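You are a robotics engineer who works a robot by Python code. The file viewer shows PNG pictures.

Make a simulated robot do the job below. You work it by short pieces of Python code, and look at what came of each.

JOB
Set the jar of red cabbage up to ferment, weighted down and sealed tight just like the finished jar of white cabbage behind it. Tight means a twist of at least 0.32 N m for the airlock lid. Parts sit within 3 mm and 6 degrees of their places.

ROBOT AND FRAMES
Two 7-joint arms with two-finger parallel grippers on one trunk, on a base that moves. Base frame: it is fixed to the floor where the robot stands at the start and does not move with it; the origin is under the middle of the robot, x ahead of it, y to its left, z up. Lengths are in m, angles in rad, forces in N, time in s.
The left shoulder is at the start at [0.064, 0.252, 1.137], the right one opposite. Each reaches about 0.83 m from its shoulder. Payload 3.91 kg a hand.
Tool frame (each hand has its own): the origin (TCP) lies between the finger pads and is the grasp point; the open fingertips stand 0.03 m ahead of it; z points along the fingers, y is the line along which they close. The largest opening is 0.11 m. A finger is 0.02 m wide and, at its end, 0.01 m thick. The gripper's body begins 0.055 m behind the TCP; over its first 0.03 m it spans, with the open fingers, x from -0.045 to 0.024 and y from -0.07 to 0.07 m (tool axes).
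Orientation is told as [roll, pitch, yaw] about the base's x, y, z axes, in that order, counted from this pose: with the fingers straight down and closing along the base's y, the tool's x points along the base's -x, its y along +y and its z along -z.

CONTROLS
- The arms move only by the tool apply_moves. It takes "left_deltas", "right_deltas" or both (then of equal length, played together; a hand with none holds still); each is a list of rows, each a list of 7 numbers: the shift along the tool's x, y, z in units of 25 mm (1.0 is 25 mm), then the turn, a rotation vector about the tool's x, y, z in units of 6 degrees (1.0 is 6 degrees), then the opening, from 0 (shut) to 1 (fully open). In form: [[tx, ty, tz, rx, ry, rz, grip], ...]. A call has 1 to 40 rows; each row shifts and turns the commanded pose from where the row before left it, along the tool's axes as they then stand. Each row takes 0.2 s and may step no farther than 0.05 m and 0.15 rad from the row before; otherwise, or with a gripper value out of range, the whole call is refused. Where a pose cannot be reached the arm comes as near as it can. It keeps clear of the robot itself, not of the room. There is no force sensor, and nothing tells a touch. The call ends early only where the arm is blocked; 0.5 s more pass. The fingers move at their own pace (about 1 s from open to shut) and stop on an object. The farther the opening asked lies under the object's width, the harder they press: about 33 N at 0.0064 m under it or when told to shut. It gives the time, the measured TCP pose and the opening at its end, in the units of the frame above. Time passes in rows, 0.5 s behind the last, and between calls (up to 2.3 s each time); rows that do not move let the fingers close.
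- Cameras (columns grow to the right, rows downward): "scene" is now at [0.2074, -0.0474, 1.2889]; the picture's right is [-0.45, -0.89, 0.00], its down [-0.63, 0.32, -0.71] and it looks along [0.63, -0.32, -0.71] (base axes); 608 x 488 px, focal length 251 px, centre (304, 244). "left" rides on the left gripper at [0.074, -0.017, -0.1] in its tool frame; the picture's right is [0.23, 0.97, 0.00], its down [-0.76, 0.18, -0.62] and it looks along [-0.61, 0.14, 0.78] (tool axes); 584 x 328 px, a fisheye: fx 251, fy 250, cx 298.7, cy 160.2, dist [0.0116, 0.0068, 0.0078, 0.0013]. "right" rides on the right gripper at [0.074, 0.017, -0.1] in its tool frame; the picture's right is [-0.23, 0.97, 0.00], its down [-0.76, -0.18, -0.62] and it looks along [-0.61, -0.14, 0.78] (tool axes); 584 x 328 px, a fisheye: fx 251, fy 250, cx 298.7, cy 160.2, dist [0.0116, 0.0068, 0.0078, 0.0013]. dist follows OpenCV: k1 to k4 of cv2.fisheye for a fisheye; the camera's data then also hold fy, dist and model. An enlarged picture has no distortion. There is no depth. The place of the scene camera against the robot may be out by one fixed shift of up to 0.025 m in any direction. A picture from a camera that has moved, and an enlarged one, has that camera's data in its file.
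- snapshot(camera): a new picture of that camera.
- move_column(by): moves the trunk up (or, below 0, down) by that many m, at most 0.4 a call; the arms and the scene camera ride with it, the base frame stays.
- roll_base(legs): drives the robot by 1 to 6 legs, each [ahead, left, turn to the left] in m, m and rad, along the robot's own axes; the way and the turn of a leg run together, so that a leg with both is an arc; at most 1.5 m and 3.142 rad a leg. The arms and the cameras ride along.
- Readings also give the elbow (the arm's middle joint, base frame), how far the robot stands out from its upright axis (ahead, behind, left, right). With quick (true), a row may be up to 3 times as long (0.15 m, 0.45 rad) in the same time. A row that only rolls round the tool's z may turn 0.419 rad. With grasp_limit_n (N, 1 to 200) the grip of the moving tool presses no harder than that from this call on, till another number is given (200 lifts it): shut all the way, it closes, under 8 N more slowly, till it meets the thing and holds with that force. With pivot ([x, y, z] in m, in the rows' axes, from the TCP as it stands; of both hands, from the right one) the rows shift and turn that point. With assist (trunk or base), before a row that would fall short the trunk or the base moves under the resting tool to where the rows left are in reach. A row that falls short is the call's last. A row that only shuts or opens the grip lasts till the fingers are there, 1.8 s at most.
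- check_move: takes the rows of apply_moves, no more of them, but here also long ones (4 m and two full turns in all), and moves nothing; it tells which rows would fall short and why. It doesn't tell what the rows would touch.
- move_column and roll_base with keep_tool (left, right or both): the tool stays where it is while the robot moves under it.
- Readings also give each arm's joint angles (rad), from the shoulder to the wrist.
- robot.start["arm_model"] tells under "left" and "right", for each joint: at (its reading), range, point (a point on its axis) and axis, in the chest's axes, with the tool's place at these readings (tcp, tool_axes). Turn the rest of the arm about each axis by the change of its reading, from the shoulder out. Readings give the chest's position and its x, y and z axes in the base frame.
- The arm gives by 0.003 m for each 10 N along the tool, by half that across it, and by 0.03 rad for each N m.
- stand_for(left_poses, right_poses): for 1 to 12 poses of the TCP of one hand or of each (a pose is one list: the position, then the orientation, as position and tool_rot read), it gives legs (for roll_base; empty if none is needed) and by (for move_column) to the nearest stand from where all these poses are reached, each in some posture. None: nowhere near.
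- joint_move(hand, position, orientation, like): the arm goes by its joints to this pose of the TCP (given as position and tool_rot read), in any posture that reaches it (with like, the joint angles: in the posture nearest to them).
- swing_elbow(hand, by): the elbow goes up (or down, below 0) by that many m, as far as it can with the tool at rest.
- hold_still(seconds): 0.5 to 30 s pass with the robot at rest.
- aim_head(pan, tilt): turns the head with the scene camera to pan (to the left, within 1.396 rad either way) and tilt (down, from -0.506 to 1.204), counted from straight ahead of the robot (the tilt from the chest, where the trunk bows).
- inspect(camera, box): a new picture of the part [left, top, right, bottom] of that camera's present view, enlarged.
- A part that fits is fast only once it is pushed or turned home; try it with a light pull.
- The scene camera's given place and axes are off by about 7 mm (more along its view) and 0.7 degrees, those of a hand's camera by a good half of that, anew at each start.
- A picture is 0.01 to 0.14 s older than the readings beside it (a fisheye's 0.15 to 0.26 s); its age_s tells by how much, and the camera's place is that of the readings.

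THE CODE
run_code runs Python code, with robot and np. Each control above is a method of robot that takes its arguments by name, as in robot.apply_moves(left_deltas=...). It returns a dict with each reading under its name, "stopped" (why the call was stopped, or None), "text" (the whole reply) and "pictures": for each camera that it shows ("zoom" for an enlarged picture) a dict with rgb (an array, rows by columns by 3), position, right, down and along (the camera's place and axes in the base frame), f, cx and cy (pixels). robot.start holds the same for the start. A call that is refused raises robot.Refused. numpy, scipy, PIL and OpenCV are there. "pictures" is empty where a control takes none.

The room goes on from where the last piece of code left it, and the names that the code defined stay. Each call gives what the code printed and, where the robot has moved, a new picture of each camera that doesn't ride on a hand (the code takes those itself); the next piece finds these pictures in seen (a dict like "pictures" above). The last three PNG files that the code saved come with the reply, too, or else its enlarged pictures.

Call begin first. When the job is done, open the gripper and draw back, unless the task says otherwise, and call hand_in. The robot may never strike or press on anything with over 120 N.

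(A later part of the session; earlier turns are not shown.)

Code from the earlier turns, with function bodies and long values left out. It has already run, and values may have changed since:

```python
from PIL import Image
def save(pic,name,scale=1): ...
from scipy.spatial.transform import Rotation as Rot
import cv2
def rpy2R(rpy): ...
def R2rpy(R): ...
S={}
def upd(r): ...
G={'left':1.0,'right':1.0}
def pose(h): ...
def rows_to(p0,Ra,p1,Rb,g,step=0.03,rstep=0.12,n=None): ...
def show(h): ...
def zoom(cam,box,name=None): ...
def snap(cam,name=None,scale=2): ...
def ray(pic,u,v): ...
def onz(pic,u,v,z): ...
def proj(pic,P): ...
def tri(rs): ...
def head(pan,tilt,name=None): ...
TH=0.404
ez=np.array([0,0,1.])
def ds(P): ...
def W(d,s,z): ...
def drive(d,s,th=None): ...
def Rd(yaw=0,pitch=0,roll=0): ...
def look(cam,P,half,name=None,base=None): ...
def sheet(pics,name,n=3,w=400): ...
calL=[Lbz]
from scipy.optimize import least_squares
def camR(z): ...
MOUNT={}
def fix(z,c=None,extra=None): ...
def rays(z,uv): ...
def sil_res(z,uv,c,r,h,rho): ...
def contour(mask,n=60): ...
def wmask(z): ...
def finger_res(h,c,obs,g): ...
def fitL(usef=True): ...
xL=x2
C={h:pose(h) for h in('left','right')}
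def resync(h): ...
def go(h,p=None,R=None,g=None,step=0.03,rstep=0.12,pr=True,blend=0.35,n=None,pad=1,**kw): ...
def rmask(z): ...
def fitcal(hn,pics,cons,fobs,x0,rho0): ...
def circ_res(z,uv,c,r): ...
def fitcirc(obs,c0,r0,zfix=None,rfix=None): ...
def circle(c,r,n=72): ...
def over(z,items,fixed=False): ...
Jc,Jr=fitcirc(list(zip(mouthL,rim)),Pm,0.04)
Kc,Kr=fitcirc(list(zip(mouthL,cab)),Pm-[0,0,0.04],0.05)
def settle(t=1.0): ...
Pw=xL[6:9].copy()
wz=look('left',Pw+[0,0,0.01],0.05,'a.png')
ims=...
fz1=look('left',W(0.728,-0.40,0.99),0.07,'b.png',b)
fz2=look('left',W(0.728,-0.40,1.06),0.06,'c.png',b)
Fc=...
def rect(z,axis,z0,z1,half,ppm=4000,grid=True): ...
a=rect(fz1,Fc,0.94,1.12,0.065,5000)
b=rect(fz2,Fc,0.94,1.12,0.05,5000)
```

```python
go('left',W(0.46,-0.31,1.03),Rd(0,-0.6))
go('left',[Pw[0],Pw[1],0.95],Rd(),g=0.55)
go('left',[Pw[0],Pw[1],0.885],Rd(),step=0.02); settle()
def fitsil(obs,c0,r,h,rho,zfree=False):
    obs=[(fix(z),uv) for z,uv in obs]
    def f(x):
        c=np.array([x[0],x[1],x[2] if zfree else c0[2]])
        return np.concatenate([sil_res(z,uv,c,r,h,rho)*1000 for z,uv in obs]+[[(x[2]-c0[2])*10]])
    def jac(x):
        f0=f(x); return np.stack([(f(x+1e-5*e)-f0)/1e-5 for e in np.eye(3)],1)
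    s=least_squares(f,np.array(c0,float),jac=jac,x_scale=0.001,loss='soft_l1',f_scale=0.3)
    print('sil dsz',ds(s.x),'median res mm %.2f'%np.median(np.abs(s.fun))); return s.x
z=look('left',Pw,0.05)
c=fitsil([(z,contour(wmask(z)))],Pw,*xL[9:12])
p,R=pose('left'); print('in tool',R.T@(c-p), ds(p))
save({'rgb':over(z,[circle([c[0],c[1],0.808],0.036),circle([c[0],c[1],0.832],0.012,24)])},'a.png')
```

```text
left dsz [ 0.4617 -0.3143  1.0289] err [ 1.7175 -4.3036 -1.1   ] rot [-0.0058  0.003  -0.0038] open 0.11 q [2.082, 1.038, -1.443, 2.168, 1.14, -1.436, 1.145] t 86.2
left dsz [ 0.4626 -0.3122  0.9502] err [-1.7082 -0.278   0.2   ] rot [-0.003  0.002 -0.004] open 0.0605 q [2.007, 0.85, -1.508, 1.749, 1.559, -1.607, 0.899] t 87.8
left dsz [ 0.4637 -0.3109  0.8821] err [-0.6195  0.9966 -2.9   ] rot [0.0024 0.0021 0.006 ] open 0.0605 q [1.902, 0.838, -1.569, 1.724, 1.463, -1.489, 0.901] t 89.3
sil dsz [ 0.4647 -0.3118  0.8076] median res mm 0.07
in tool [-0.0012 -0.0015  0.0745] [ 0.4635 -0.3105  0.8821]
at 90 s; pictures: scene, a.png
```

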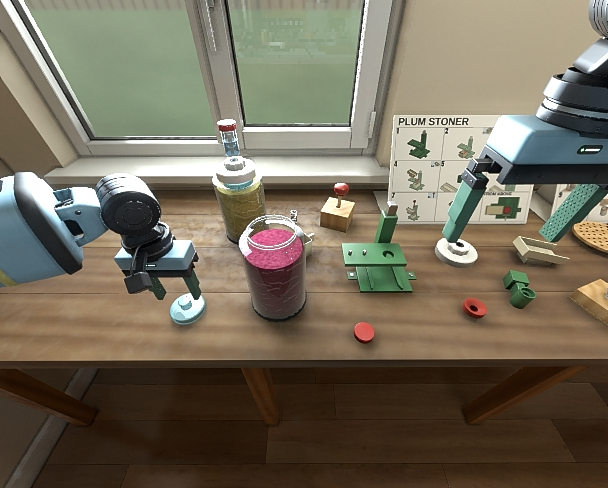

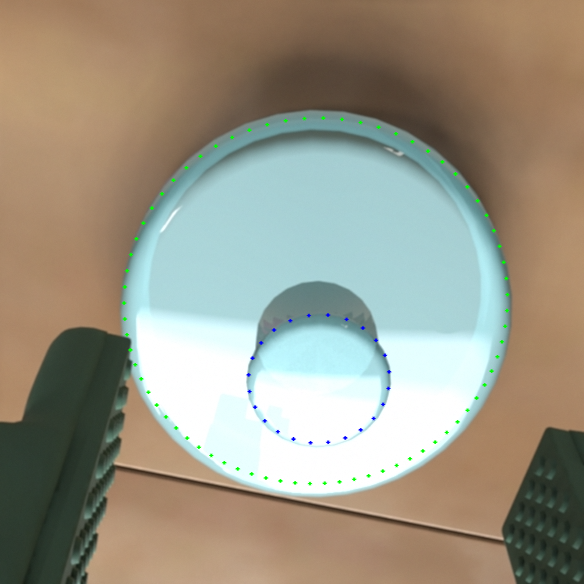

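```python
def meas(h):
    """mean of the tool reading and of the pose that the hand camera's place implies"""
    p,R=pose(h); b=snap(h); R2=Rot.from_matrix(camR(b)).as_matrix()@MOUNT[h][1].T
    Rm=Rot.from_matrix([R,R2]).mean().as_matrix(); p2=np.array(b['position'])-Rm@MOUNT[h][0]
    return (p+p2)/2,Rm
def nudge(h,dp=(0,0,0),drv=(0,0,0),n=1,pad=1,g=None,**kw):
    p0,Ra=C[h]; Rb=Rot.from_rotvec(drv).as_matrix()@Ra; p1=p0+np.array(dp,float)
    if g is not None: G[h]=g
    rows=rows_to(p0,Ra,p1,Rb,G[h],n=n)+[[0,0,0,0,0,0,G[h]]]*pad
    r=upd(robot.apply_moves(**{h+'_deltas':rows},**kw)); C[h]=(p1,Rb)
    if r['stopped']: print(r['text']); resync(h)
    return r
def fine(h,p,R,tol=0.0008,rtol=0.005,it=3):
    p=np.array(p,float)
    for i in range(it+1):
        settle(0.6); pm,Rm=meas(h); e=p-pm; er=Rot.from_matrix(R@Rm.T).as_rotvec()
        if (np.linalg.norm(e)<tol and np.linalg.norm(er)<rtol) or i==it: break
        nudge(h,0.8*e,0.7*er)
    print(h,'fine',i,ds(pm),'err mm',ds(-e)*1000,'rot',-er); return pm,Rm
def grip(h,g,**kw):
    G[h]=g; r=upd(robot.apply_moves(**{h+'_deltas':[[0,0,0,0,0,0,g]]*3},**kw)); print(h,'opening',S[h+'_opening'],ds(S[h+'_position'])); return r
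Pw=W(0.4645,-0.3118,0.8076)
go('left',[Pw[0],Pw[1],0.853],Rd(),step=0.01,g=0.4)
fine('left',[Pw[0],Pw[1],0.8495],Rd())
grip('left',0.0,grasp_limit_n=30); settle(0.6)
pg,Rg=meas('left'); print('grasp',ds(pg),S['left_opening'])
wg0=look('left',Pw,0.05,'a.png')
go('left',[Pw[0],Pw[1],0.89],Rd(),step=0.01); settle()
wg1=look('left',Pw+[0,0,0.04],0.05,'b.png')
```

```text
left dsz [ 0.4647 -0.3096  0.8527] err [ 0.2071  2.1998 -0.3   ] rot [ 0.0022 -0.0001  0.001 ] open 0.0444 q [1.847, 0.827, -1.583, 1.695, 1.422, -1.438, 0.887] t 91.4
left fine 3 [ 0.4653 -0.3111  0.8496] err mm [0.7961 0.703  0.14  ] rot [-0.0003 -0.0032  0.0004]
left opening 0.023 [ 0.4648 -0.3108  0.8501]
grasp [ 0.4653 -0.3111  0.8497] 0.023
left dsz [ 0.4636 -0.3103  0.8925] err [-0.8689  1.4635  2.5   ] rot [-0.0011 -0.0026 -0.    ] open 0.023 q [1.895, 0.846, -1.536, 1.733, 1.464, -1.508, 0.895] t 98.6
at 100 s; pictures: scene, a.png, b.png
```

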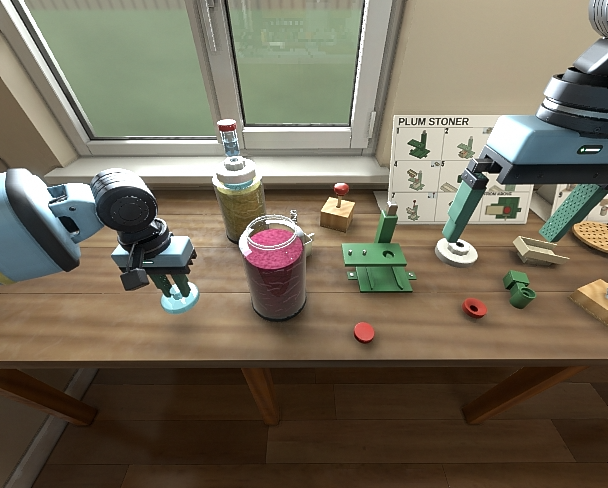

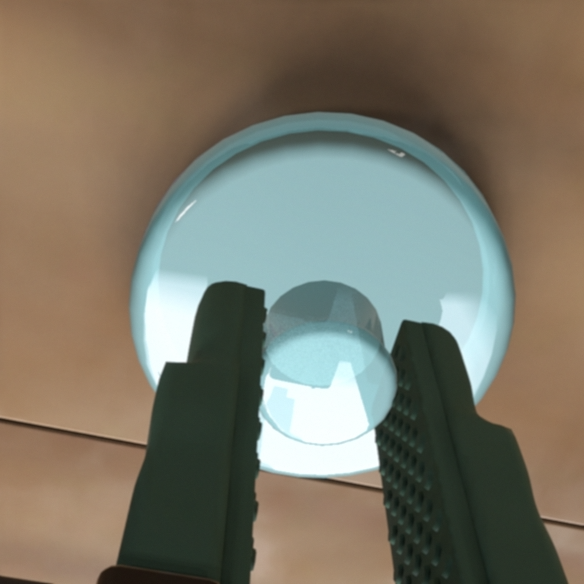

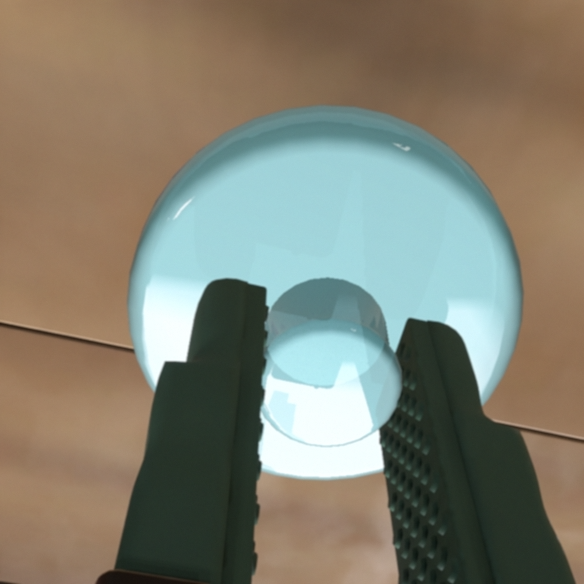

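```python
def intool(z):
    """the picture as if the tool stood at the origin, fingers down, in the table's turn"""
    h=z['cam']; q=dict(z); R=Rd(); q['tool']=(np.zeros(3),R); Rc=R@MOUNT[h][1]
    q.update(position=R@MOUNT[h][0],right=Rc[:,0],down=Rc[:,1],along=Rc[:,2]); return q
for z in (wg0,wg1):
    uv=contour(wmask(z),150); uv=uv[(uv[:,1]<330)&(np.hypot(uv[:,0]-325,uv[:,1]-300)>170)]
    cw=fitsil([(intool(z),uv)],[0,0,0.8076-0.8497],*xL[9:12])
go('left',[Pw[0],Pw[1],1.075],Rd(),step=0.025)
J=W(0.4947,-0.5073,1.0008)
go('left',[J[0]-cw[0],J[1]-cw[1],1.075],Rd(),step=0.02)
fine('left',[J[0]-cw[0],J[1]-cw[1],1.062],Rd())
z=look('left',J,0.065)
p,R=pose('left')
save({'rgb':over(z,[circle(J,Jr),circle([J[0],J[1],0.9596],Kr)])},'a.png'); zj=z
look('scene',J,0.08,'b.png');
```

```text
sil dsz [-0.0012  0.0001 -0.0421] median res mm 0.09
sil dsz [-0.0011  0.0002 -0.0421] median res mm 0.07
left dsz [ 0.4636 -0.3122  1.0769] err [-0.8935 -0.3748  1.9   ] rot [ 0.0017  0.0062 -0.    ] open 0.023 q [2.19, 0.798, -1.401, 1.655, 1.707, -1.845, 0.894] t 101.6
left dsz [ 0.4949 -0.5091  1.0745] err [-0.8626 -1.6716 -0.5   ] rot [-0.0031 -0.0079  0.003 ] open 0.023 q [2.206, 0.279, -1.445, 1.332, 1.691, -1.77, 1.084] t 104.2
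left fine 3 [ 0.495  -0.5072  1.0626] err mm [-0.7377  0.2937  0.5757] rot [-0.0013 -0.0034  0.0003]
at 109 s; pictures: scene, a.png, b.png
```

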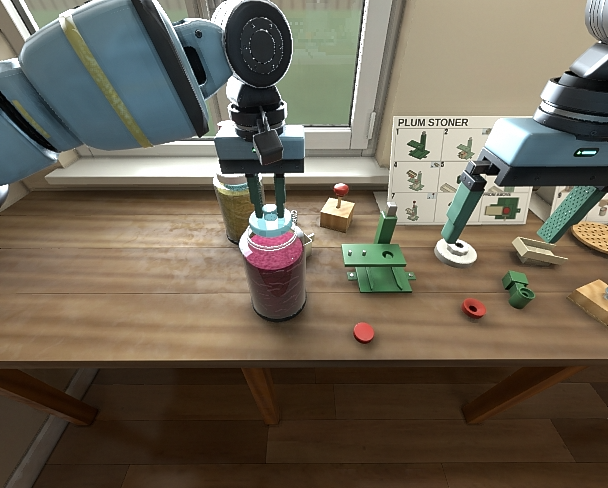

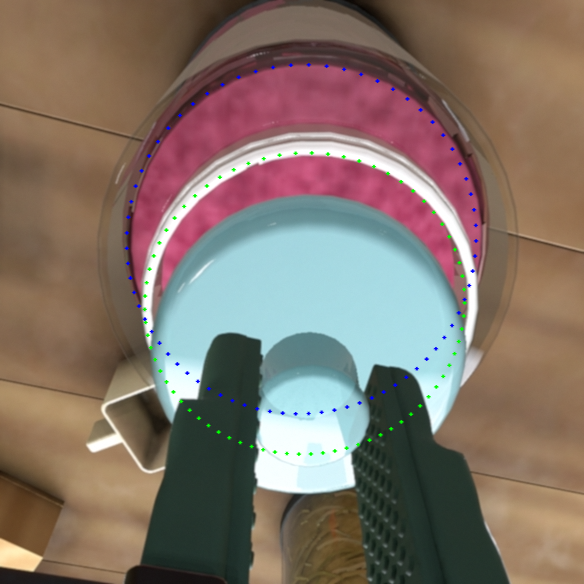

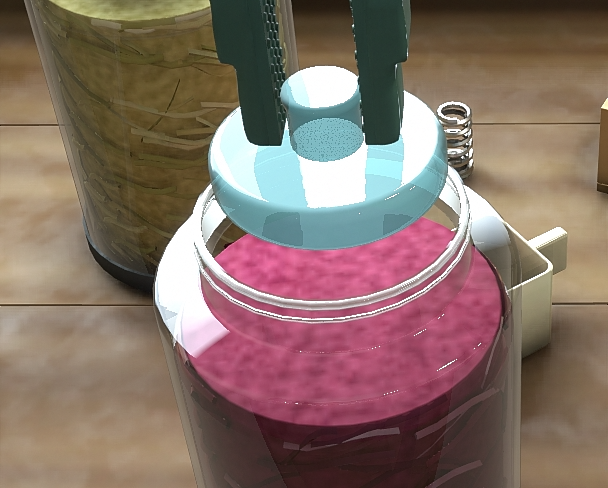

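```python
c1,_=fitcirc([(zj,[(147,300),(310,147),(471,300),(200,190),(425,197)])],J,Jr,zfix=J[2])
c2,_=fitcirc([(zj,[(131,250),(310,63),(482,230),(175,130),(430,112)])],J,Kr,zfix=0.9596)
J=W(0.4945,-0.5068,1.0008)
tgt=np.array([J[0]-cw[0],J[1]-cw[1],0])
nudge('left',tgt+[0,0,1.040]-meas('left')[0],n=4); settle()
pm,Rm=meas('left'); print(ds(pm))
z=look('left',J,0.065); zj=z
save({'rgb':over(z,[circle(J,Jr),circle([J[0],J[1],0.9596],Kr)])},'a.png')
look('scene',J,0.08,'b.png');
```

```text
circle dsz [ 0.494  -0.5065  1.0008] r 0.0418 rms mm 0.29
circle dsz [ 0.4944 -0.5056  0.9596] r 0.0535 rms mm 0.26
[ 0.4957 -0.5061  1.0402]
at 111 s; pictures: scene, a.png, b.png
```

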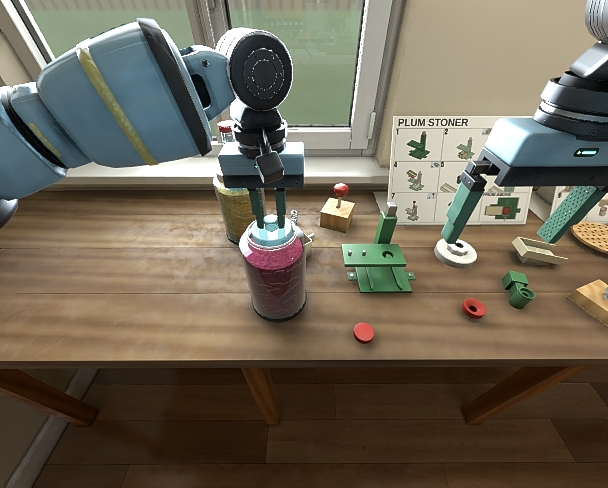

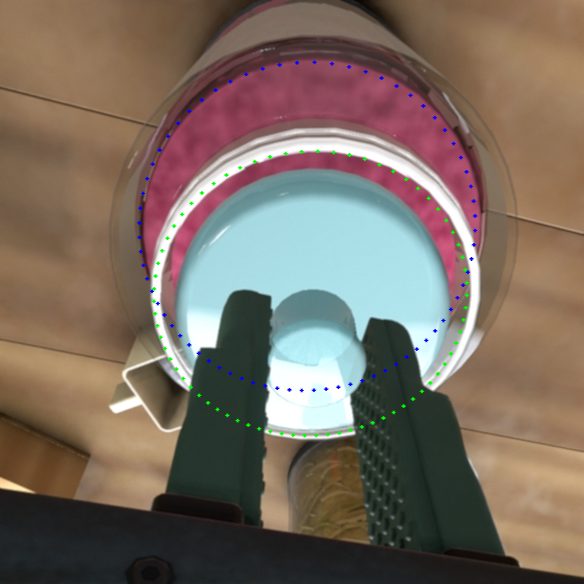

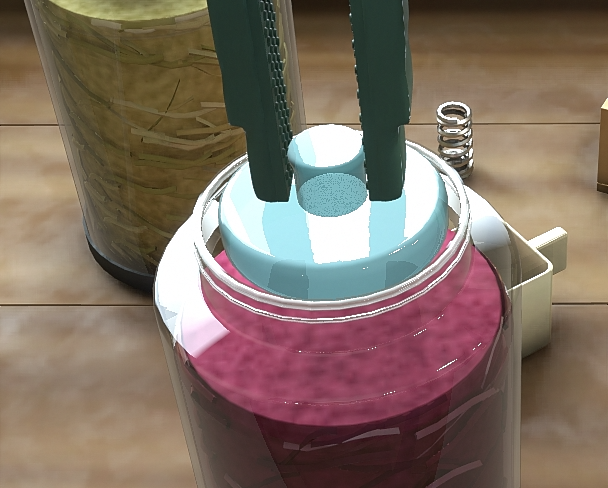

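```python
c1,_=fitcirc([(zj,[(155,290),(315,146),(475,285),(207,187),(428,192),(310,434)])],J,Jr,zfix=J[2])
c2,_=fitcirc([(zj,[(142,240),(315,59),(482,215),(185,122),(430,103)])],J,Kr,zfix=0.9596)
c1t,_=fitcirc([(intool(zj),[(155,290),(315,146),(475,285),(207,187),(428,192),(310,434)])],[0,0,-0.04],Jr,zfix=1.0008-1.0402)
print('weight in hand',ds(cw))
nudge('left',[0,0,1.013-1.0402],n=6); settle()
pm,Rm=meas('left'); print(ds(pm))
z=look('left',J-[0,0,0.02],0.07); zj=z
save({'rgb':over(z,[circle(J,Jr),circle([J[0],J[1],0.9596],Kr)])},'a.png')
look('scene',J-[0,0,0.02],0.08,'b.png');
```

```text
circle dsz [ 0.4936 -0.5061  1.0008] r 0.0417 rms mm 0.36
circle dsz [ 0.4943 -0.5052  0.9596] r 0.0540 rms mm 0.27
circle dsz [-0.0021  0.0003 -0.0394] r 0.0417 rms mm 0.38
weight in hand [-0.0011  0.0002 -0.0421]
[ 0.4963 -0.5076  1.0129]
at 113 s; pictures: scene, a.png, b.png
```

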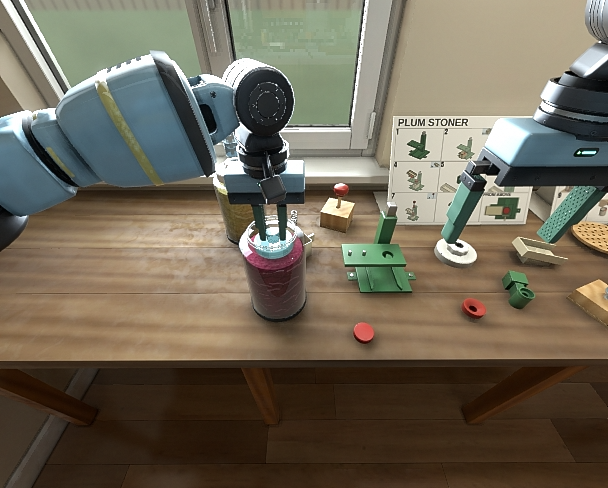

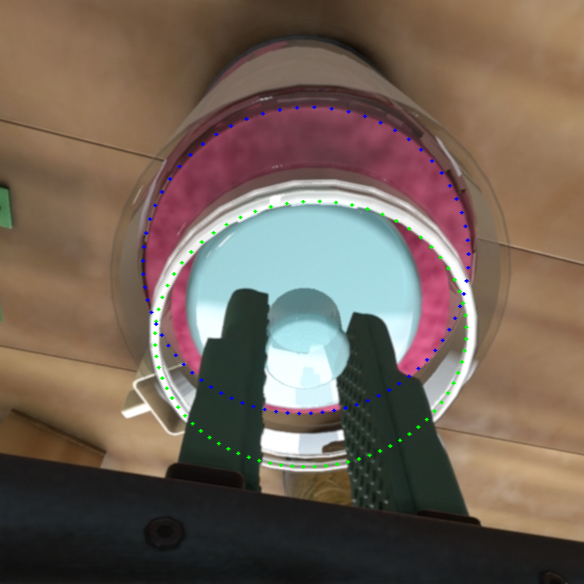

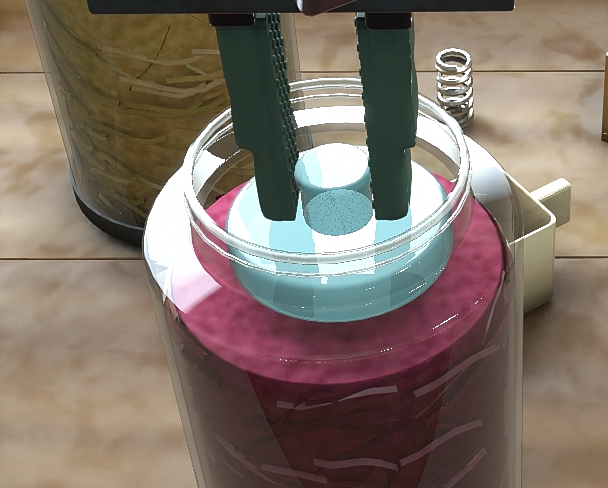

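```python
c2t,_=fitcirc([(intool(zj),[(144,260),(312,105),(475,250),(190,157),(425,152),(305,414)])],[0,0,-0.053],Kr,rfix=0.0537)
c1t,_=fitcirc([(intool(zj),[(156,330),(315,196),(471,325),(205,232),(425,237),(310,466)])],[0,0,-0.012],Jr,rfix=0.0417)
e=(c1t+c2t)/2-cw; e[2]=0; print('correct',ds(e))
nudge('left',e*0.9,n=1)
nudge('left',[0,0,-0.0045],n=3); settle(); pm,Rm=meas('left'); print(ds(pm),ds(C['left'][0]))
look('scene',J-[0,0,0.02],0.08,'a.png');
```

```text
circle dsz [-0.0021  0.002  -0.0532] r 0.0537 rms mm 0.40
circle dsz [-0.0027  0.0012 -0.012 ] r 0.0417 rms mm 0.34
correct [-0.0013  0.0014  0.    ]
[ 0.4966 -0.5063  1.008 ] [ 0.4938 -0.5052  1.0094]
at 116 s; pictures: scene, a.png
```

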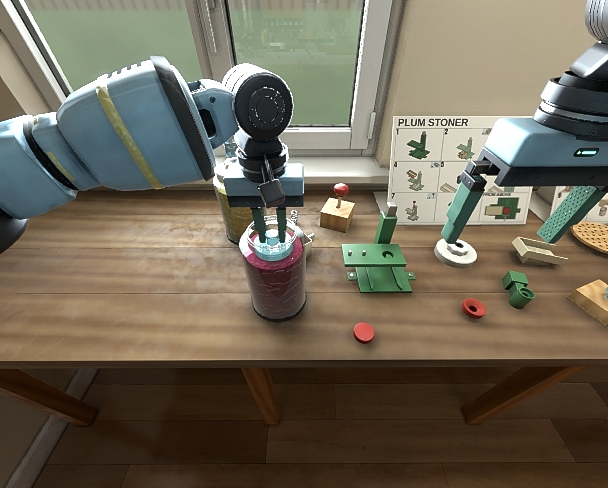

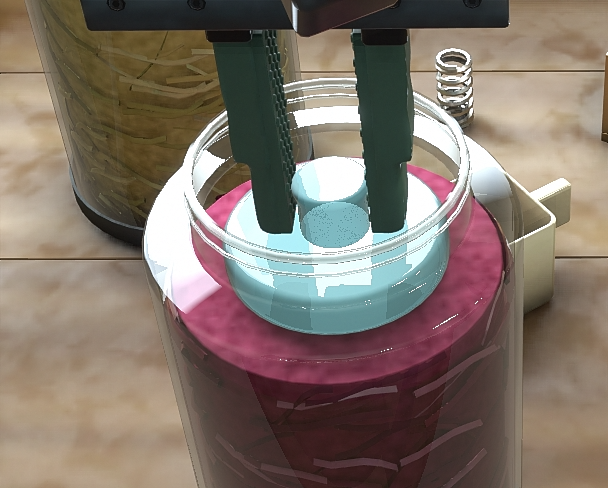

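```python
za=look('scene',J-[0,0,0.02],0.06)
nudge('left',W(-0.001,0,0),n=1)
nudge('left',[0,0,-0.002],n=2); settle(); pm,Rm=meas('left'); print(ds(pm),ds(C['left'][0]))
zb=look('scene',J-[0,0,0.02],0.06)
Image.fromarray(np.hstack([za['rgb'],zb['rgb']])).save('a.png')
```

```text
[ 0.4944 -0.5052  1.0068] [ 0.4928 -0.5052  1.0074]
at 118 s; pictures: scene, a.png
```

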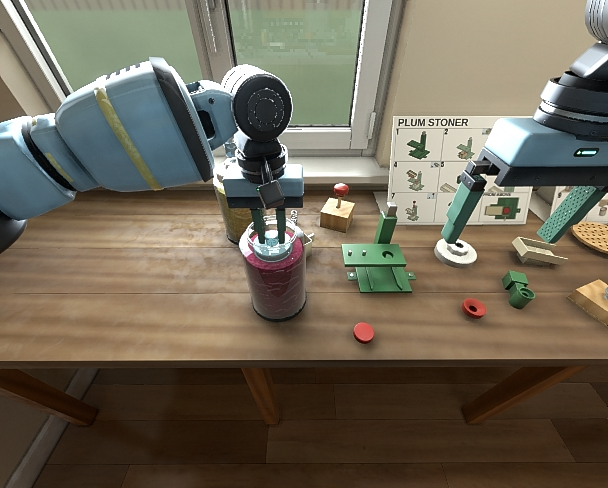

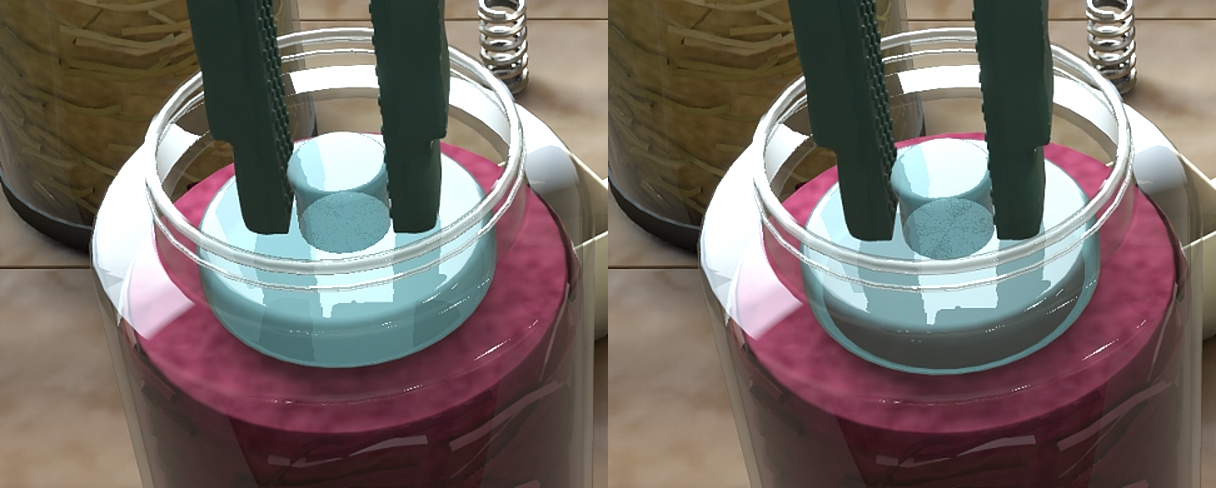

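```python
grip('left',0.31)
nudge('left',[0,0,0.03],n=5)
go('left',[J[0],J[1],1.085],Rd(),step=0.02)
go('left',[J[0],J[1],1.085]+W(0.04,0,0),Rd(),g=1.0); settle()
w1=look('left',J-[0,0,0.02],0.07)
go('left',[J[0],J[1],1.085]+W(0,0.04,0),Rd(1.57)); settle()
w2=look('left',J-[0,0,0.02],0.07)
ims=[over(z,[circle(J,Jr),circle([J[0],J[1],0.9596],Kr),circle([J[0],J[1],0.967],0.036),circle([J[0],J[1],0.991],0.012,24)]) for z in (w1,w2)]
sheet(ims,'a.png',2,584)
```

```text
left opening 0.0344 [ 0.4951 -0.5056  1.0059]
left dsz [ 0.4968 -0.5071  1.0868] err [ 2.3433 -0.3353  1.8   ] rot [0.0008 0.0058 0.001 ] open 0.0344 q [2.211, 0.269, -1.419, 1.306, 1.688, -1.812, 1.072] t 121.7
left dsz [ 0.5345 -0.5055  1.0828] err [ 0.0137  1.2871 -2.2   ] rot [ 0.0063  0.0005 -0.002 ] open 0.1101 q [2.225, 0.194, -1.459, 1.093, 1.667, -1.791, 0.922] t 122.6
left dsz [ 0.4952 -0.4675  1.0844] err [ 0.6929 -0.6953 -0.6   ] rot [ 0.0013 -0.0005 -0.001 ] open 0.1101 q [2.253, 0.379, -1.491, 1.388, 1.744, -1.766, 2.609] t 126.9
at 128 s; pictures: scene, a.png
```

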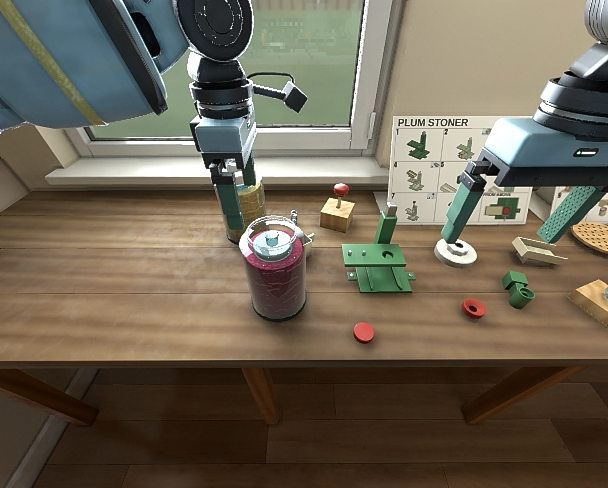

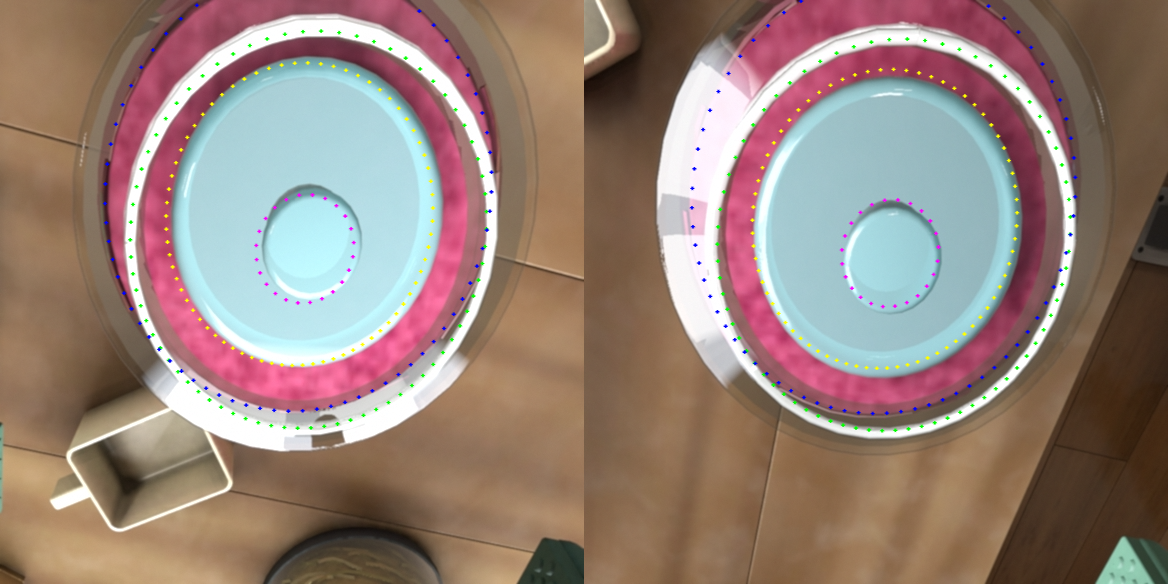

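```python
def wmask2(z):
    a=cv2.GaussianBlur(np.asarray(z['rgb']).astype(np.float32),(0,0),1); m=(a[...,1]-a[...,0]>5)&(a[...,1]>70)
    return cv2.morphologyEx(m.astype(np.uint8),cv2.MORPH_CLOSE,np.ones((7,7),np.uint8))
def rimpts(z,c,r,n=48,w=0.004):
    """middle of the bright band near the expected circle"""
    q=fix(z); g=np.asarray(z['rgb']).astype(np.float32).min(2); out=[]
    for a in np.linspace(0,2*np.pi,n,endpoint=False):
        rr=np.linspace(r-w,r+w,81); P=np.array(c)+rr[:,None]*np.array([np.cos(a),np.sin(a),0]); uv=proj(q,P)
        if uv.min()<1 or uv.max()>582: continue
        v=cv2.remap(g,(uv[:,0:1]-.5).astype(np.float32),(uv[:,1:2]-.5).astype(np.float32),cv2.INTER_LINEAR)[:,0]
        k=np.where(v>205)[0]
        if len(k)>8 and k[0]>0: out.append(uv[k[0]])     # inner edge
    return np.array(out)
offs=[]
for z in (w1,w2):
    cj,rj=fitcirc([(z,rimpts(z,J,Jr))],J,0.04,zfix=J[2])
    uv=contour(wmask2(z),80)
    c=fitsil([(z,uv)],[J[0],J[1],0.9596+0.0076-0.001],*xL[9:12]); print('offset mm',ds(c-cj)[:2]*1000); offs.append(c-cj)
```

```text
circle dsz [ 0.4943 -0.5062  1.0008] r 0.0407 rms mm 0.81
sil dsz [ 0.4932 -0.5053  0.9662] median res mm 0.55
offset mm [-1.0875  0.8826]
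circle dsz [ 0.4952 -0.5063  1.0008] r 0.0410 rms mm 0.10
sil dsz [ 0.4934 -0.5053  0.9662] median res mm 0.38
offset mm [-1.814   0.9956]
at 128 s; pictures: none, as the robot has not moved
```

```python
Pw2=W(0.4933,-0.5053,0.9662); J=W(0.4947,-0.5066,1.0008)
go('left',[Pw2[0],Pw2[1],1.07],Rd(),g=0.31)
fine('left',[Pw2[0],Pw2[1],1.04],Rd(),it=2)
nudge('left',[0,0,1.0075-1.04],n=6)
fine('left',[Pw2[0],Pw2[1],1.0075],Rd(),it=2)
grip('left',0.0)
nudge('left',[0,0,0.003],n=2); settle()
def relcheck(name='a.png'):
    pm,_=meas('left'); z=look('left',J-[0,0,0.02],0.06); q=intool(z)
    cj,rj=fitcirc([(q,rimpts(z,J,Jr))],[0,0,J[2]-pm[2]],0.04,rfix=0.0406)
    return z,q,cj,pm
z,q,cj,pm=relcheck()
save(z,'a.png'); print(ds(pm))
```

```text
left dsz [ 0.4947 -0.5056  1.0704] err [ 1.3885 -0.2615  0.4   ] rot [-0.0049  0.0012 -0.005 ] open 0.0345 q [2.208, 0.29, -1.45, 1.342, 1.698, -1.768, 1.079] t 131.1
left fine 2 [ 0.4928 -0.5041  1.0413] err mm [-0.5264  1.1982  1.2541] rot [ 0.0075 -0.0028  0.0067]
left fine 2 [ 0.4932 -0.5057  1.0083] err mm [-0.1119 -0.3996  0.807 ] rot [0.0004 0.     0.0002]
left opening 0.0233 [ 0.4923 -0.5053  1.0074]
circle dsz [ 0.0003 -0.0009 -0.0072] r 0.0406 rms mm 0.54
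[ 0.4933 -0.5049  1.0091]
at 141 s; pictures: scene, a.png
```

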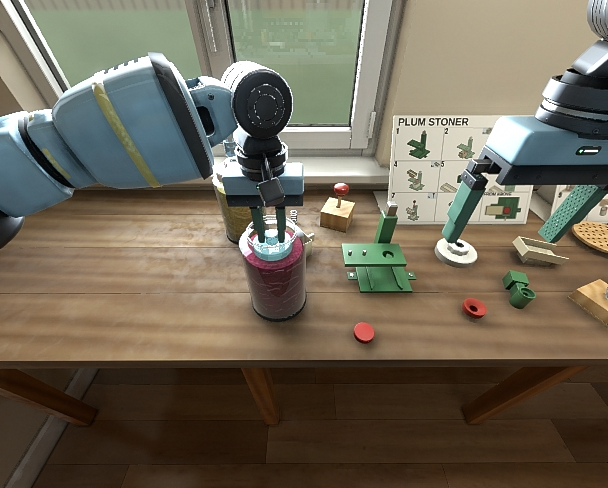

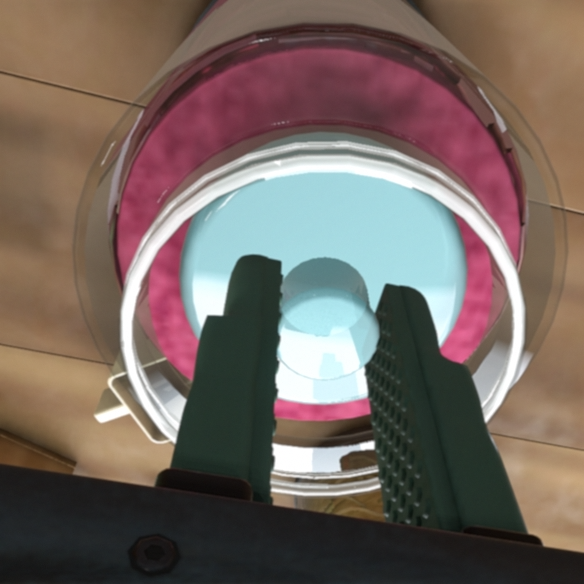

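```python
ck,_=fitcirc([(q,[(117,235),(318,47),(523,215),(320,421)])],[0,0,-0.05],Kr,rfix=0.0537)
cw2=fitsil([(q,np.array([(180,270),(467,265),(320,131),(320,403)],float))],[0,0,-0.0415],*xL[9:12])
e=ck-cw2;e[2]=0;print(ds(e)*1000)
z0=look('scene',J-[0,0,0.02],0.06)
nudge('left',W(0.0013,-0.0012,0),n=2); settle()
z,q,cj,pm=relcheck(); save(z,'a.png'); print(ds(pm))
z1=look('scene',J-[0,0,0.02],0.06)
Image.fromarray(np.hstack([z0['rgb'],z1['rgb']])).save('b.png')
```

```text
circle dsz [ 0.0009 -0.0002 -0.05  ] r 0.0537 rms mm 0.17
sil dsz [-0.0005 -0.0001 -0.0415] median res mm 0.15
[ 1.3683 -0.1655  0.    ]
circle dsz [-0.0008  0.0001 -0.0077] r 0.0406 rms mm 0.59
[ 0.494  -0.5064  1.0088]
at 143 s; pictures: scene, a.png, b.png
```

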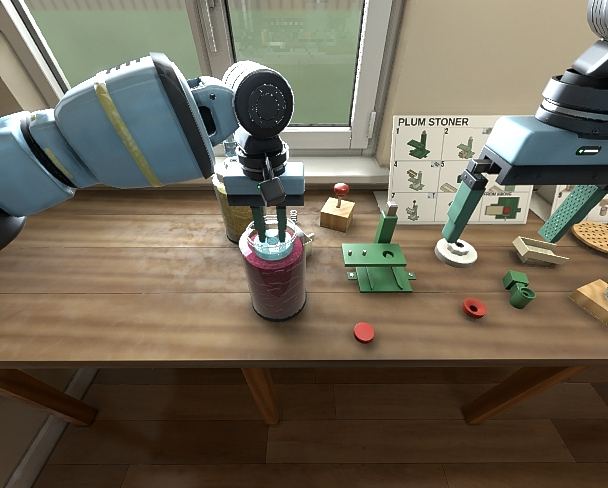

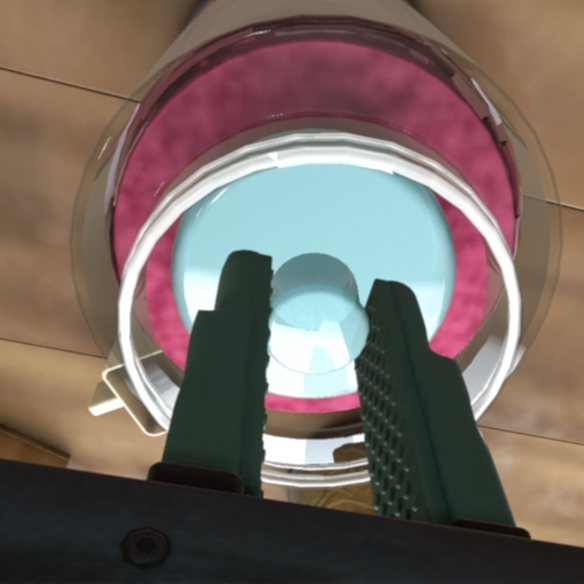

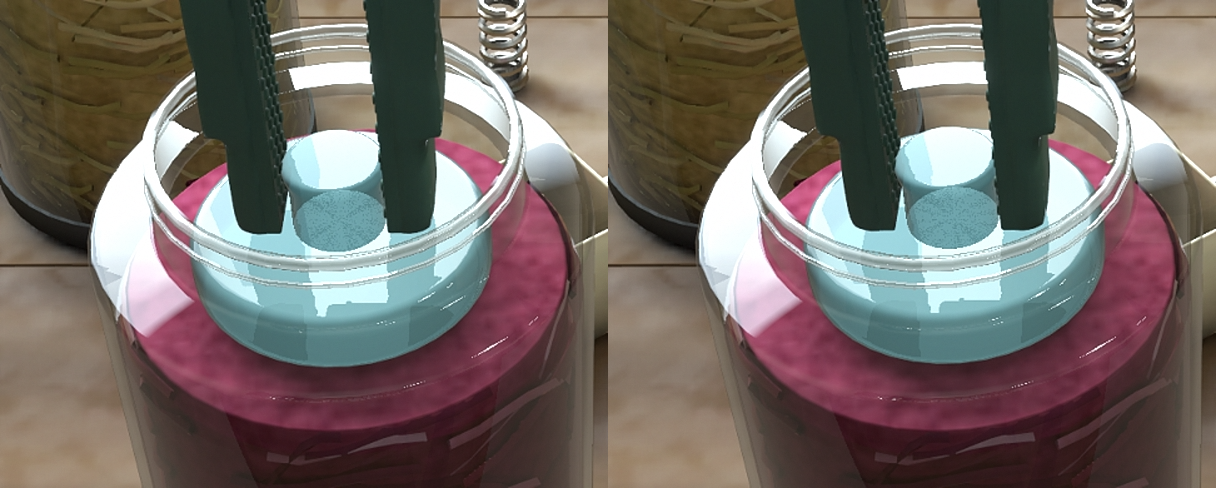

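```python
nudge('left',W(0.0002,0.0003,-0.003),n=3); settle(0.6)
z1=look('scene',J-[0,0,0.02],0.06)
grip('left',0.31)
nudge('left',[0,0,0.03],n=5)
go('left',[J[0],J[1],1.085],Rd(),step=0.02)
go('left',[J[0],J[1],1.085]+W(0.04,0,0),Rd(),g=1.0); settle()
w1=look('left',J-[0,0,0.02],0.07)
go('left',[J[0],J[1],1.085]+W(0,0.04,0),Rd(1.57)); settle()
w2=look('left',J-[0,0,0.02],0.07)
ims=[]
for z in (w1,w2):
    cj,rj=fitcirc([(z,rimpts(z,J,Jr))],J,0.04,zfix=J[2])
    c=fitsil([(z,contour(wmask2(z),80))],[J[0],J[1],0.9662],*xL[9:12]); print('offset mm',ds(c-cj)[:2]*1000)
    ims.append(over(z,[circle(cj,Jr),circle([cj[0],cj[1],0.9596],Kr),circle([cj[0],cj[1],0.967],0.0365),circle([cj[0],cj[1],0.991],0.012,24)]))
sheet(ims,'a.png',2,584)
go('left',W(0.42,-0.25,1.09),Rd())
```

```text
left opening 0.0341 [ 0.4938 -0.5057  1.0079]
left dsz [ 0.4942 -0.5085  1.0854] err [-0.5079 -1.9032  0.4   ] rot [-0.0014 -0.0017  0.001 ] open 0.0341 q [2.232, 0.274, -1.431, 1.323, 1.707, -1.799, 1.084] t 148.0
left dsz [ 0.5336 -0.5072  1.088 ] err [-1.1171 -0.5813  3.    ] rot [ 0.0041  0.0006 -0.002 ] open 0.11 q [2.234, 0.19, -1.44, 1.094, 1.663, -1.808, 0.932] t 148.9
left dsz [ 0.4948 -0.4647  1.0848] err [ 0.0571  1.9011 -0.2   ] rot [-0.0035  0.0007 -0.    ] open 0.11 q [2.239, 0.389, -1.478, 1.395, 1.735, -1.772, 2.606] t 153.2
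circle dsz [ 0.4949 -0.5059  1.0008] r 0.0412 rms mm 0.14
sil dsz [ 0.4948 -0.5064  0.9662] median res mm 0.37
offset mm [-0.1233 -0.5   ]
circle dsz [ 0.4952 -0.5061  1.0008] r 0.0411 rms mm 0.10
sil dsz [ 0.4947 -0.5065  0.9662] median res mm 0.36
offset mm [-0.4255 -0.3969]
left dsz [ 0.4188 -0.2498  1.0903] err [-1.1984  0.1558  0.3   ] rot [ 0.0014  0.0017 -0.    ] open 0.11 q [2.234, 1.016, -1.412, 1.813, 1.759, -1.864, 0.841] t 157.6
at 158 s; pictures: scene, a.png
```

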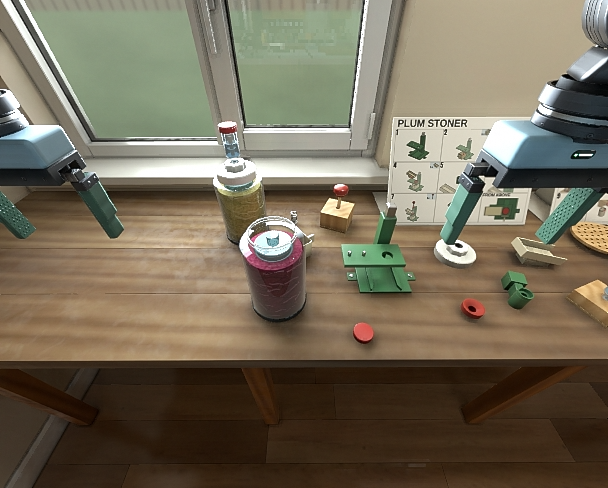

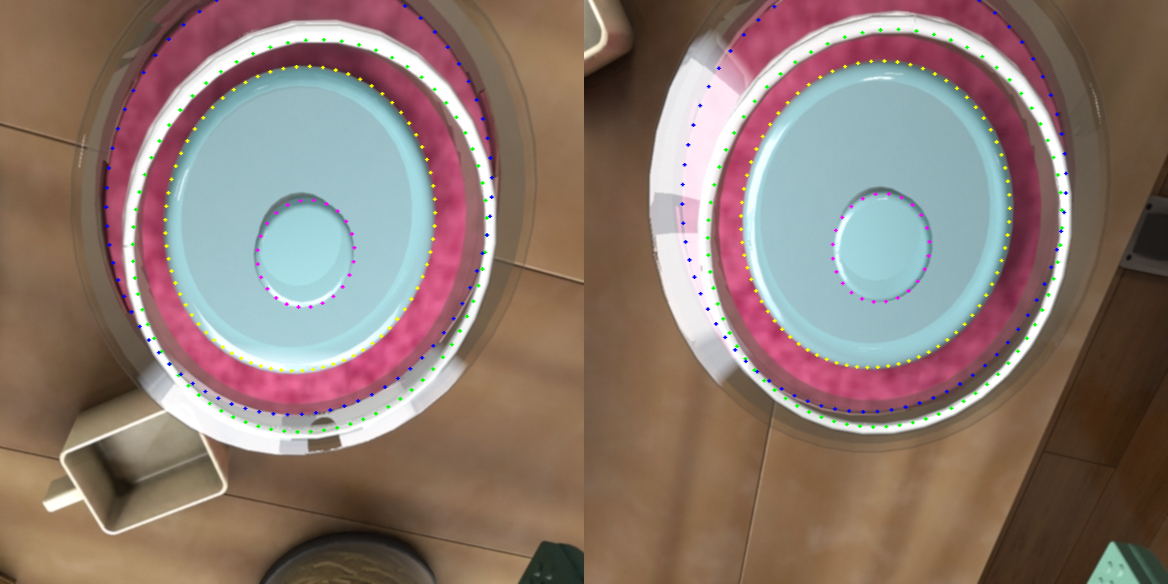

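```python
J=W(0.4949,-0.5063,1.0008)
go('right',W(0.28,-1.02,1.18),Rd())
q=np.array(S['right_joint angles']); like=[q[0]+np.pi,np.pi-q[1],q[2]-np.pi]+list(q[3:])
like=[2.3,1.2,-1.4,1.9,1.9,-1.8,0.6]
print(S['stands out'],S['right_elbow'])
try:
    r=upd(robot.joint_move(hand='right',position=[float(v) for v in W(0.32,-0.95,1.14)],orientation=[0,0,TH],like=like)); print(r['text'])
except robot.Refused as e: print('refused',e)
resync('right')
```

```text
right dsz [ 0.2801 -1.0196  1.1773] err [ 0.0537  0.4317 -2.7   ] rot [ 0.0004 -0.0009  0.001 ] open 0.11 q [0.298, 1.782, 0.759, 1.948, 2.019, -2.016, 0.571] t 160.1
[0.529, 0.29, 0.59, 0.645] [0.4847, -1.0364, 1.2225]
time_s: 165.7
left_position: [0.4852, -0.0651, 1.0965]
left_tool_rot: [0.001, -0.014, 0.407]
left_opening: 0.11
left_joint angles: [2.121, 1.014, -1.374, 1.817, 1.709, -1.843, 0.836]
left_elbow: [0.2035, 0.0297, 1.1984]
right_position: [0.6686, -0.7462, 1.1447]
right_tool_rot: [0.004, -0.014, 0.403]
right_opening: 0.11
right_joint angles: [2.154, 1.279, -1.203, 2.039, 1.864, -2.0, 0.829]
right_elbow: [0.5445, -0.9982, 1.1956]
trunk travel left (down, up): [-0.425, 0.089]
robot x, y, heading: [0.1686, -0.5448, 0.401]
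stands out: [0.528, 0.28, 0.591, 0.635]
chest position: [0.2048, -0.5331, 1.1729]
chest axes: [[0.8424, 0.3541, -0.4061], [-0.3876, 0.9218, -0.0001], [0.3743, 0.1574, 0.9138]]
head pan, tilt: [0.002, 0.749]
at 166 s; pictures: scene
```

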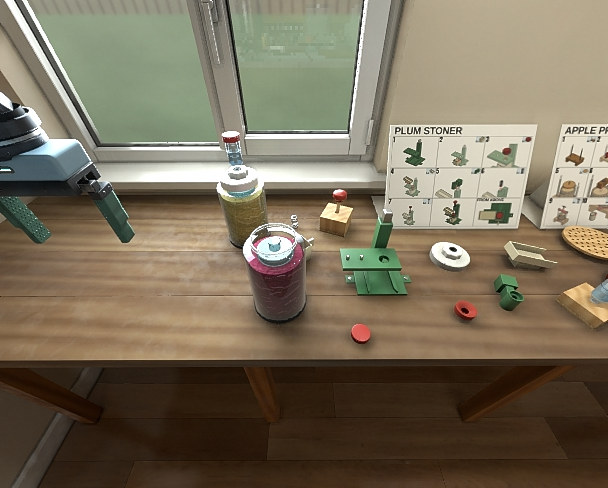

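```python
settle(1.0); resync('left'); resync('right')
go('left',W(0.36,-0.22,1.12),Rd())
drive(0.0,-0.66); settle(0.6); resync('left'); resync('right')
Pl=W(0.63,-0.965,0.82)
go('right',W(0.60,-0.97,1.05),Rd()); settle()
b=snap('right','a.png')
l1=look('right',Pl,0.07,'b.png',b)
```

```text
left dsz [ 0.3617 -0.2205  1.1185] err [ 1.7228 -0.5481 -1.5   ] rot [ 0.0037  0.0016 -0.006 ] open 0.11 q [2.154, 1.175, -1.311, 1.976, 1.799, -1.92, 0.852] t 168.2
base ds [-0.0005 -0.6588  0.    ] 0.39
right dsz [ 0.5989 -0.968   1.0492] err [-1.0883  2.0437 -0.8   ] rot [ 0.0041  0.0006 -0.005 ] open 0.11 q [2.07, 0.688, -1.436, 1.258, 1.569, -1.754, 0.569] t 172.9
at 174 s; pictures: scene, a.png, b.png
```

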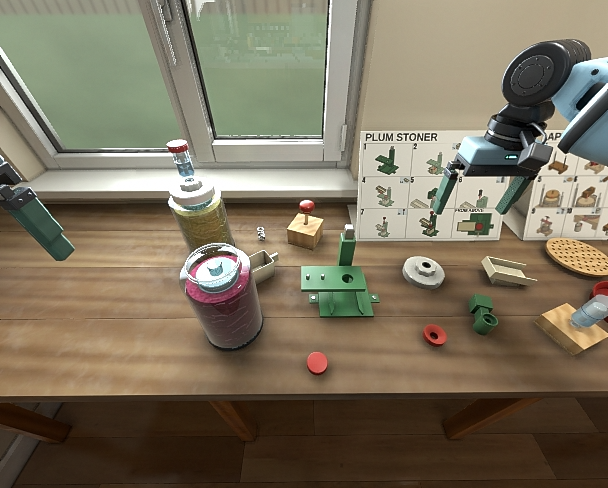

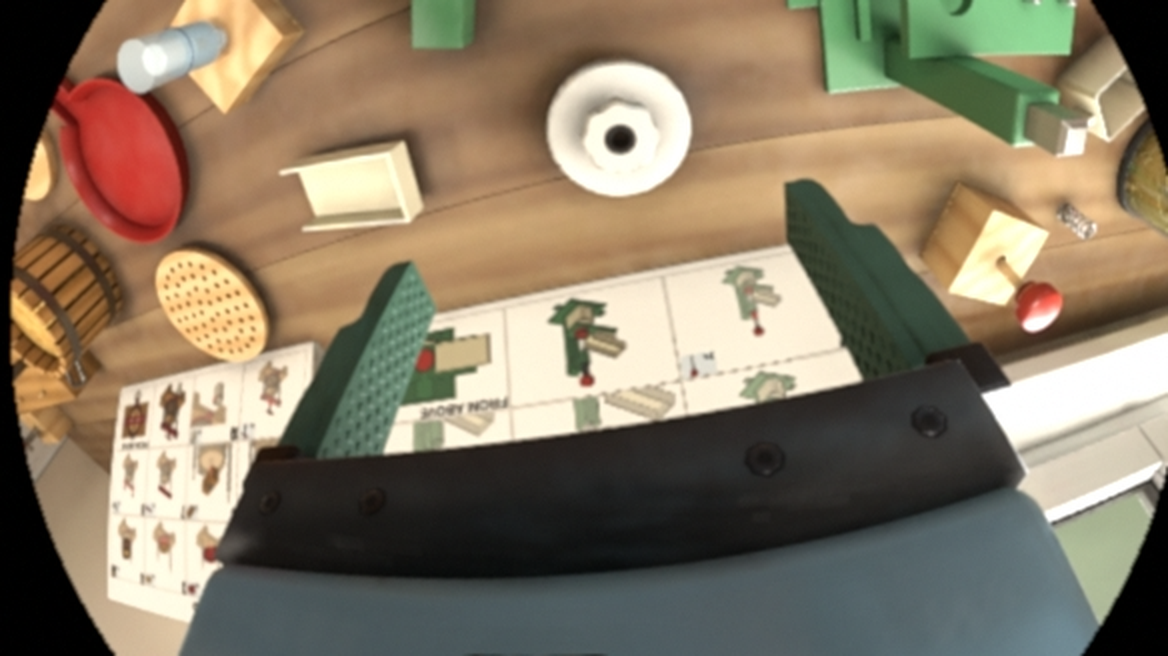

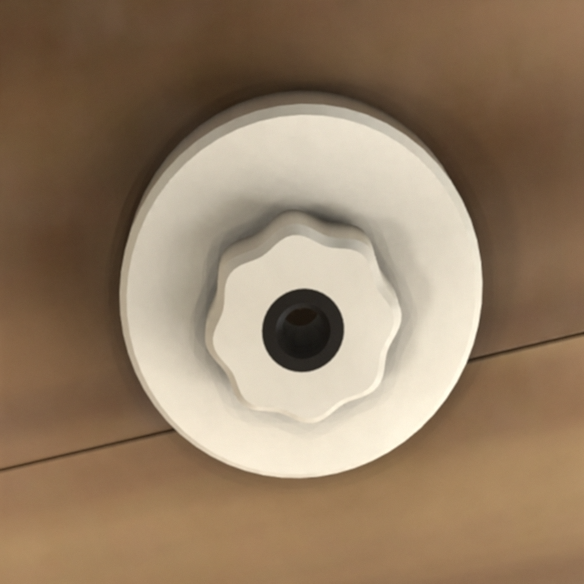

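```python
def dmask(z,th=70):
    a=cv2.GaussianBlur(np.asarray(z['rgb']).astype(np.float32),(0,0),1); return (a.max(2)<th)
def blob(z,mask,uv0,n=40):
    m=cv2.morphologyEx(mask.astype(np.uint8),cv2.MORPH_OPEN,np.ones((3,3),np.uint8))
    cs,_=cv2.findContours(m,cv2.RETR_EXTERNAL,cv2.CHAIN_APPROX_NONE)
    cs=[c for c in cs if len(c)>30]
    c=min(cs,key=lambda c:np.linalg.norm(c[:,0,:].mean(0)-uv0))[:,0,:].astype(float)
    return c[np.linspace(0,len(c)-1,n,endpoint=False).astype(int)]+0.5
g1=blob(l1,dmask(l1,110),(303,330))
Lc,_=fitcirc([(l1,g1)],Pl,0.01,zfix=0.8365)
go('right',[Lc[0],Lc[1],0.92],Rd()); settle()
l2=look('right',Lc-[0,0,0.015],0.065)
go('right',[Lc[0],Lc[1],0.93]+W(-0.06,0,0),Rd(0,-0.35)); settle()
l3=look('right',Lc-[0,0,0.015],0.065)
obs=[(z,blob(z,dmask(z,110),proj(fix(z),Lc)[0])) for z in (l1,l2,l3)]
Lc,Lr=fitcirc(obs,Lc,0.01)
for o in obs: fitcirc([o],Lc,0.01,zfix=Lc[2])
ims=[over(z,[circle(Lc,Lr,24),circle([Lc[0],Lc[1],0.80],0.048),circle([Lc[0],Lc[1],0.82],0.048)]) for z in (l2,l3)]
sheet(ims,'a.png',2,584)
Image.fromarray(rect(l3,Lc,0.78,0.86,0.065,6000)).save('b.png')
```

```text
circle dsz [ 0.629  -0.9614  0.8365] r 0.0102 rms mm 0.07
right dsz [ 0.6284 -0.9624  0.9194] err [-0.648  -1.0217 -0.6   ] rot [-0.0043 -0.0051 -0.003 ] open 0.11 q [1.904, 0.606, -1.491, 1.117, 1.475, -1.545, 0.503] t 175.4
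right dsz [ 0.5711 -0.9595  0.9287] err [ 2.0604  1.829  -1.3   ] rot [-0.0031 -0.0024 -0.0004] open 0.11 q [1.885, 0.935, -1.47, 1.782, 1.213, -1.34, 0.864] t 177.6
circle dsz [ 0.6294 -0.9612  0.8362] r 0.0103 rms mm 0.25
circle dsz [ 0.6291 -0.9614  0.8362] r 0.0102 rms mm 0.07
circle dsz [ 0.6298 -0.9613  0.8362] r 0.0104 rms mm 0.06
circle dsz [ 0.6294 -0.9609  0.8362] r 0.0101 rms mm 0.06
at 179 s; pictures: scene, a.png, b.png
```

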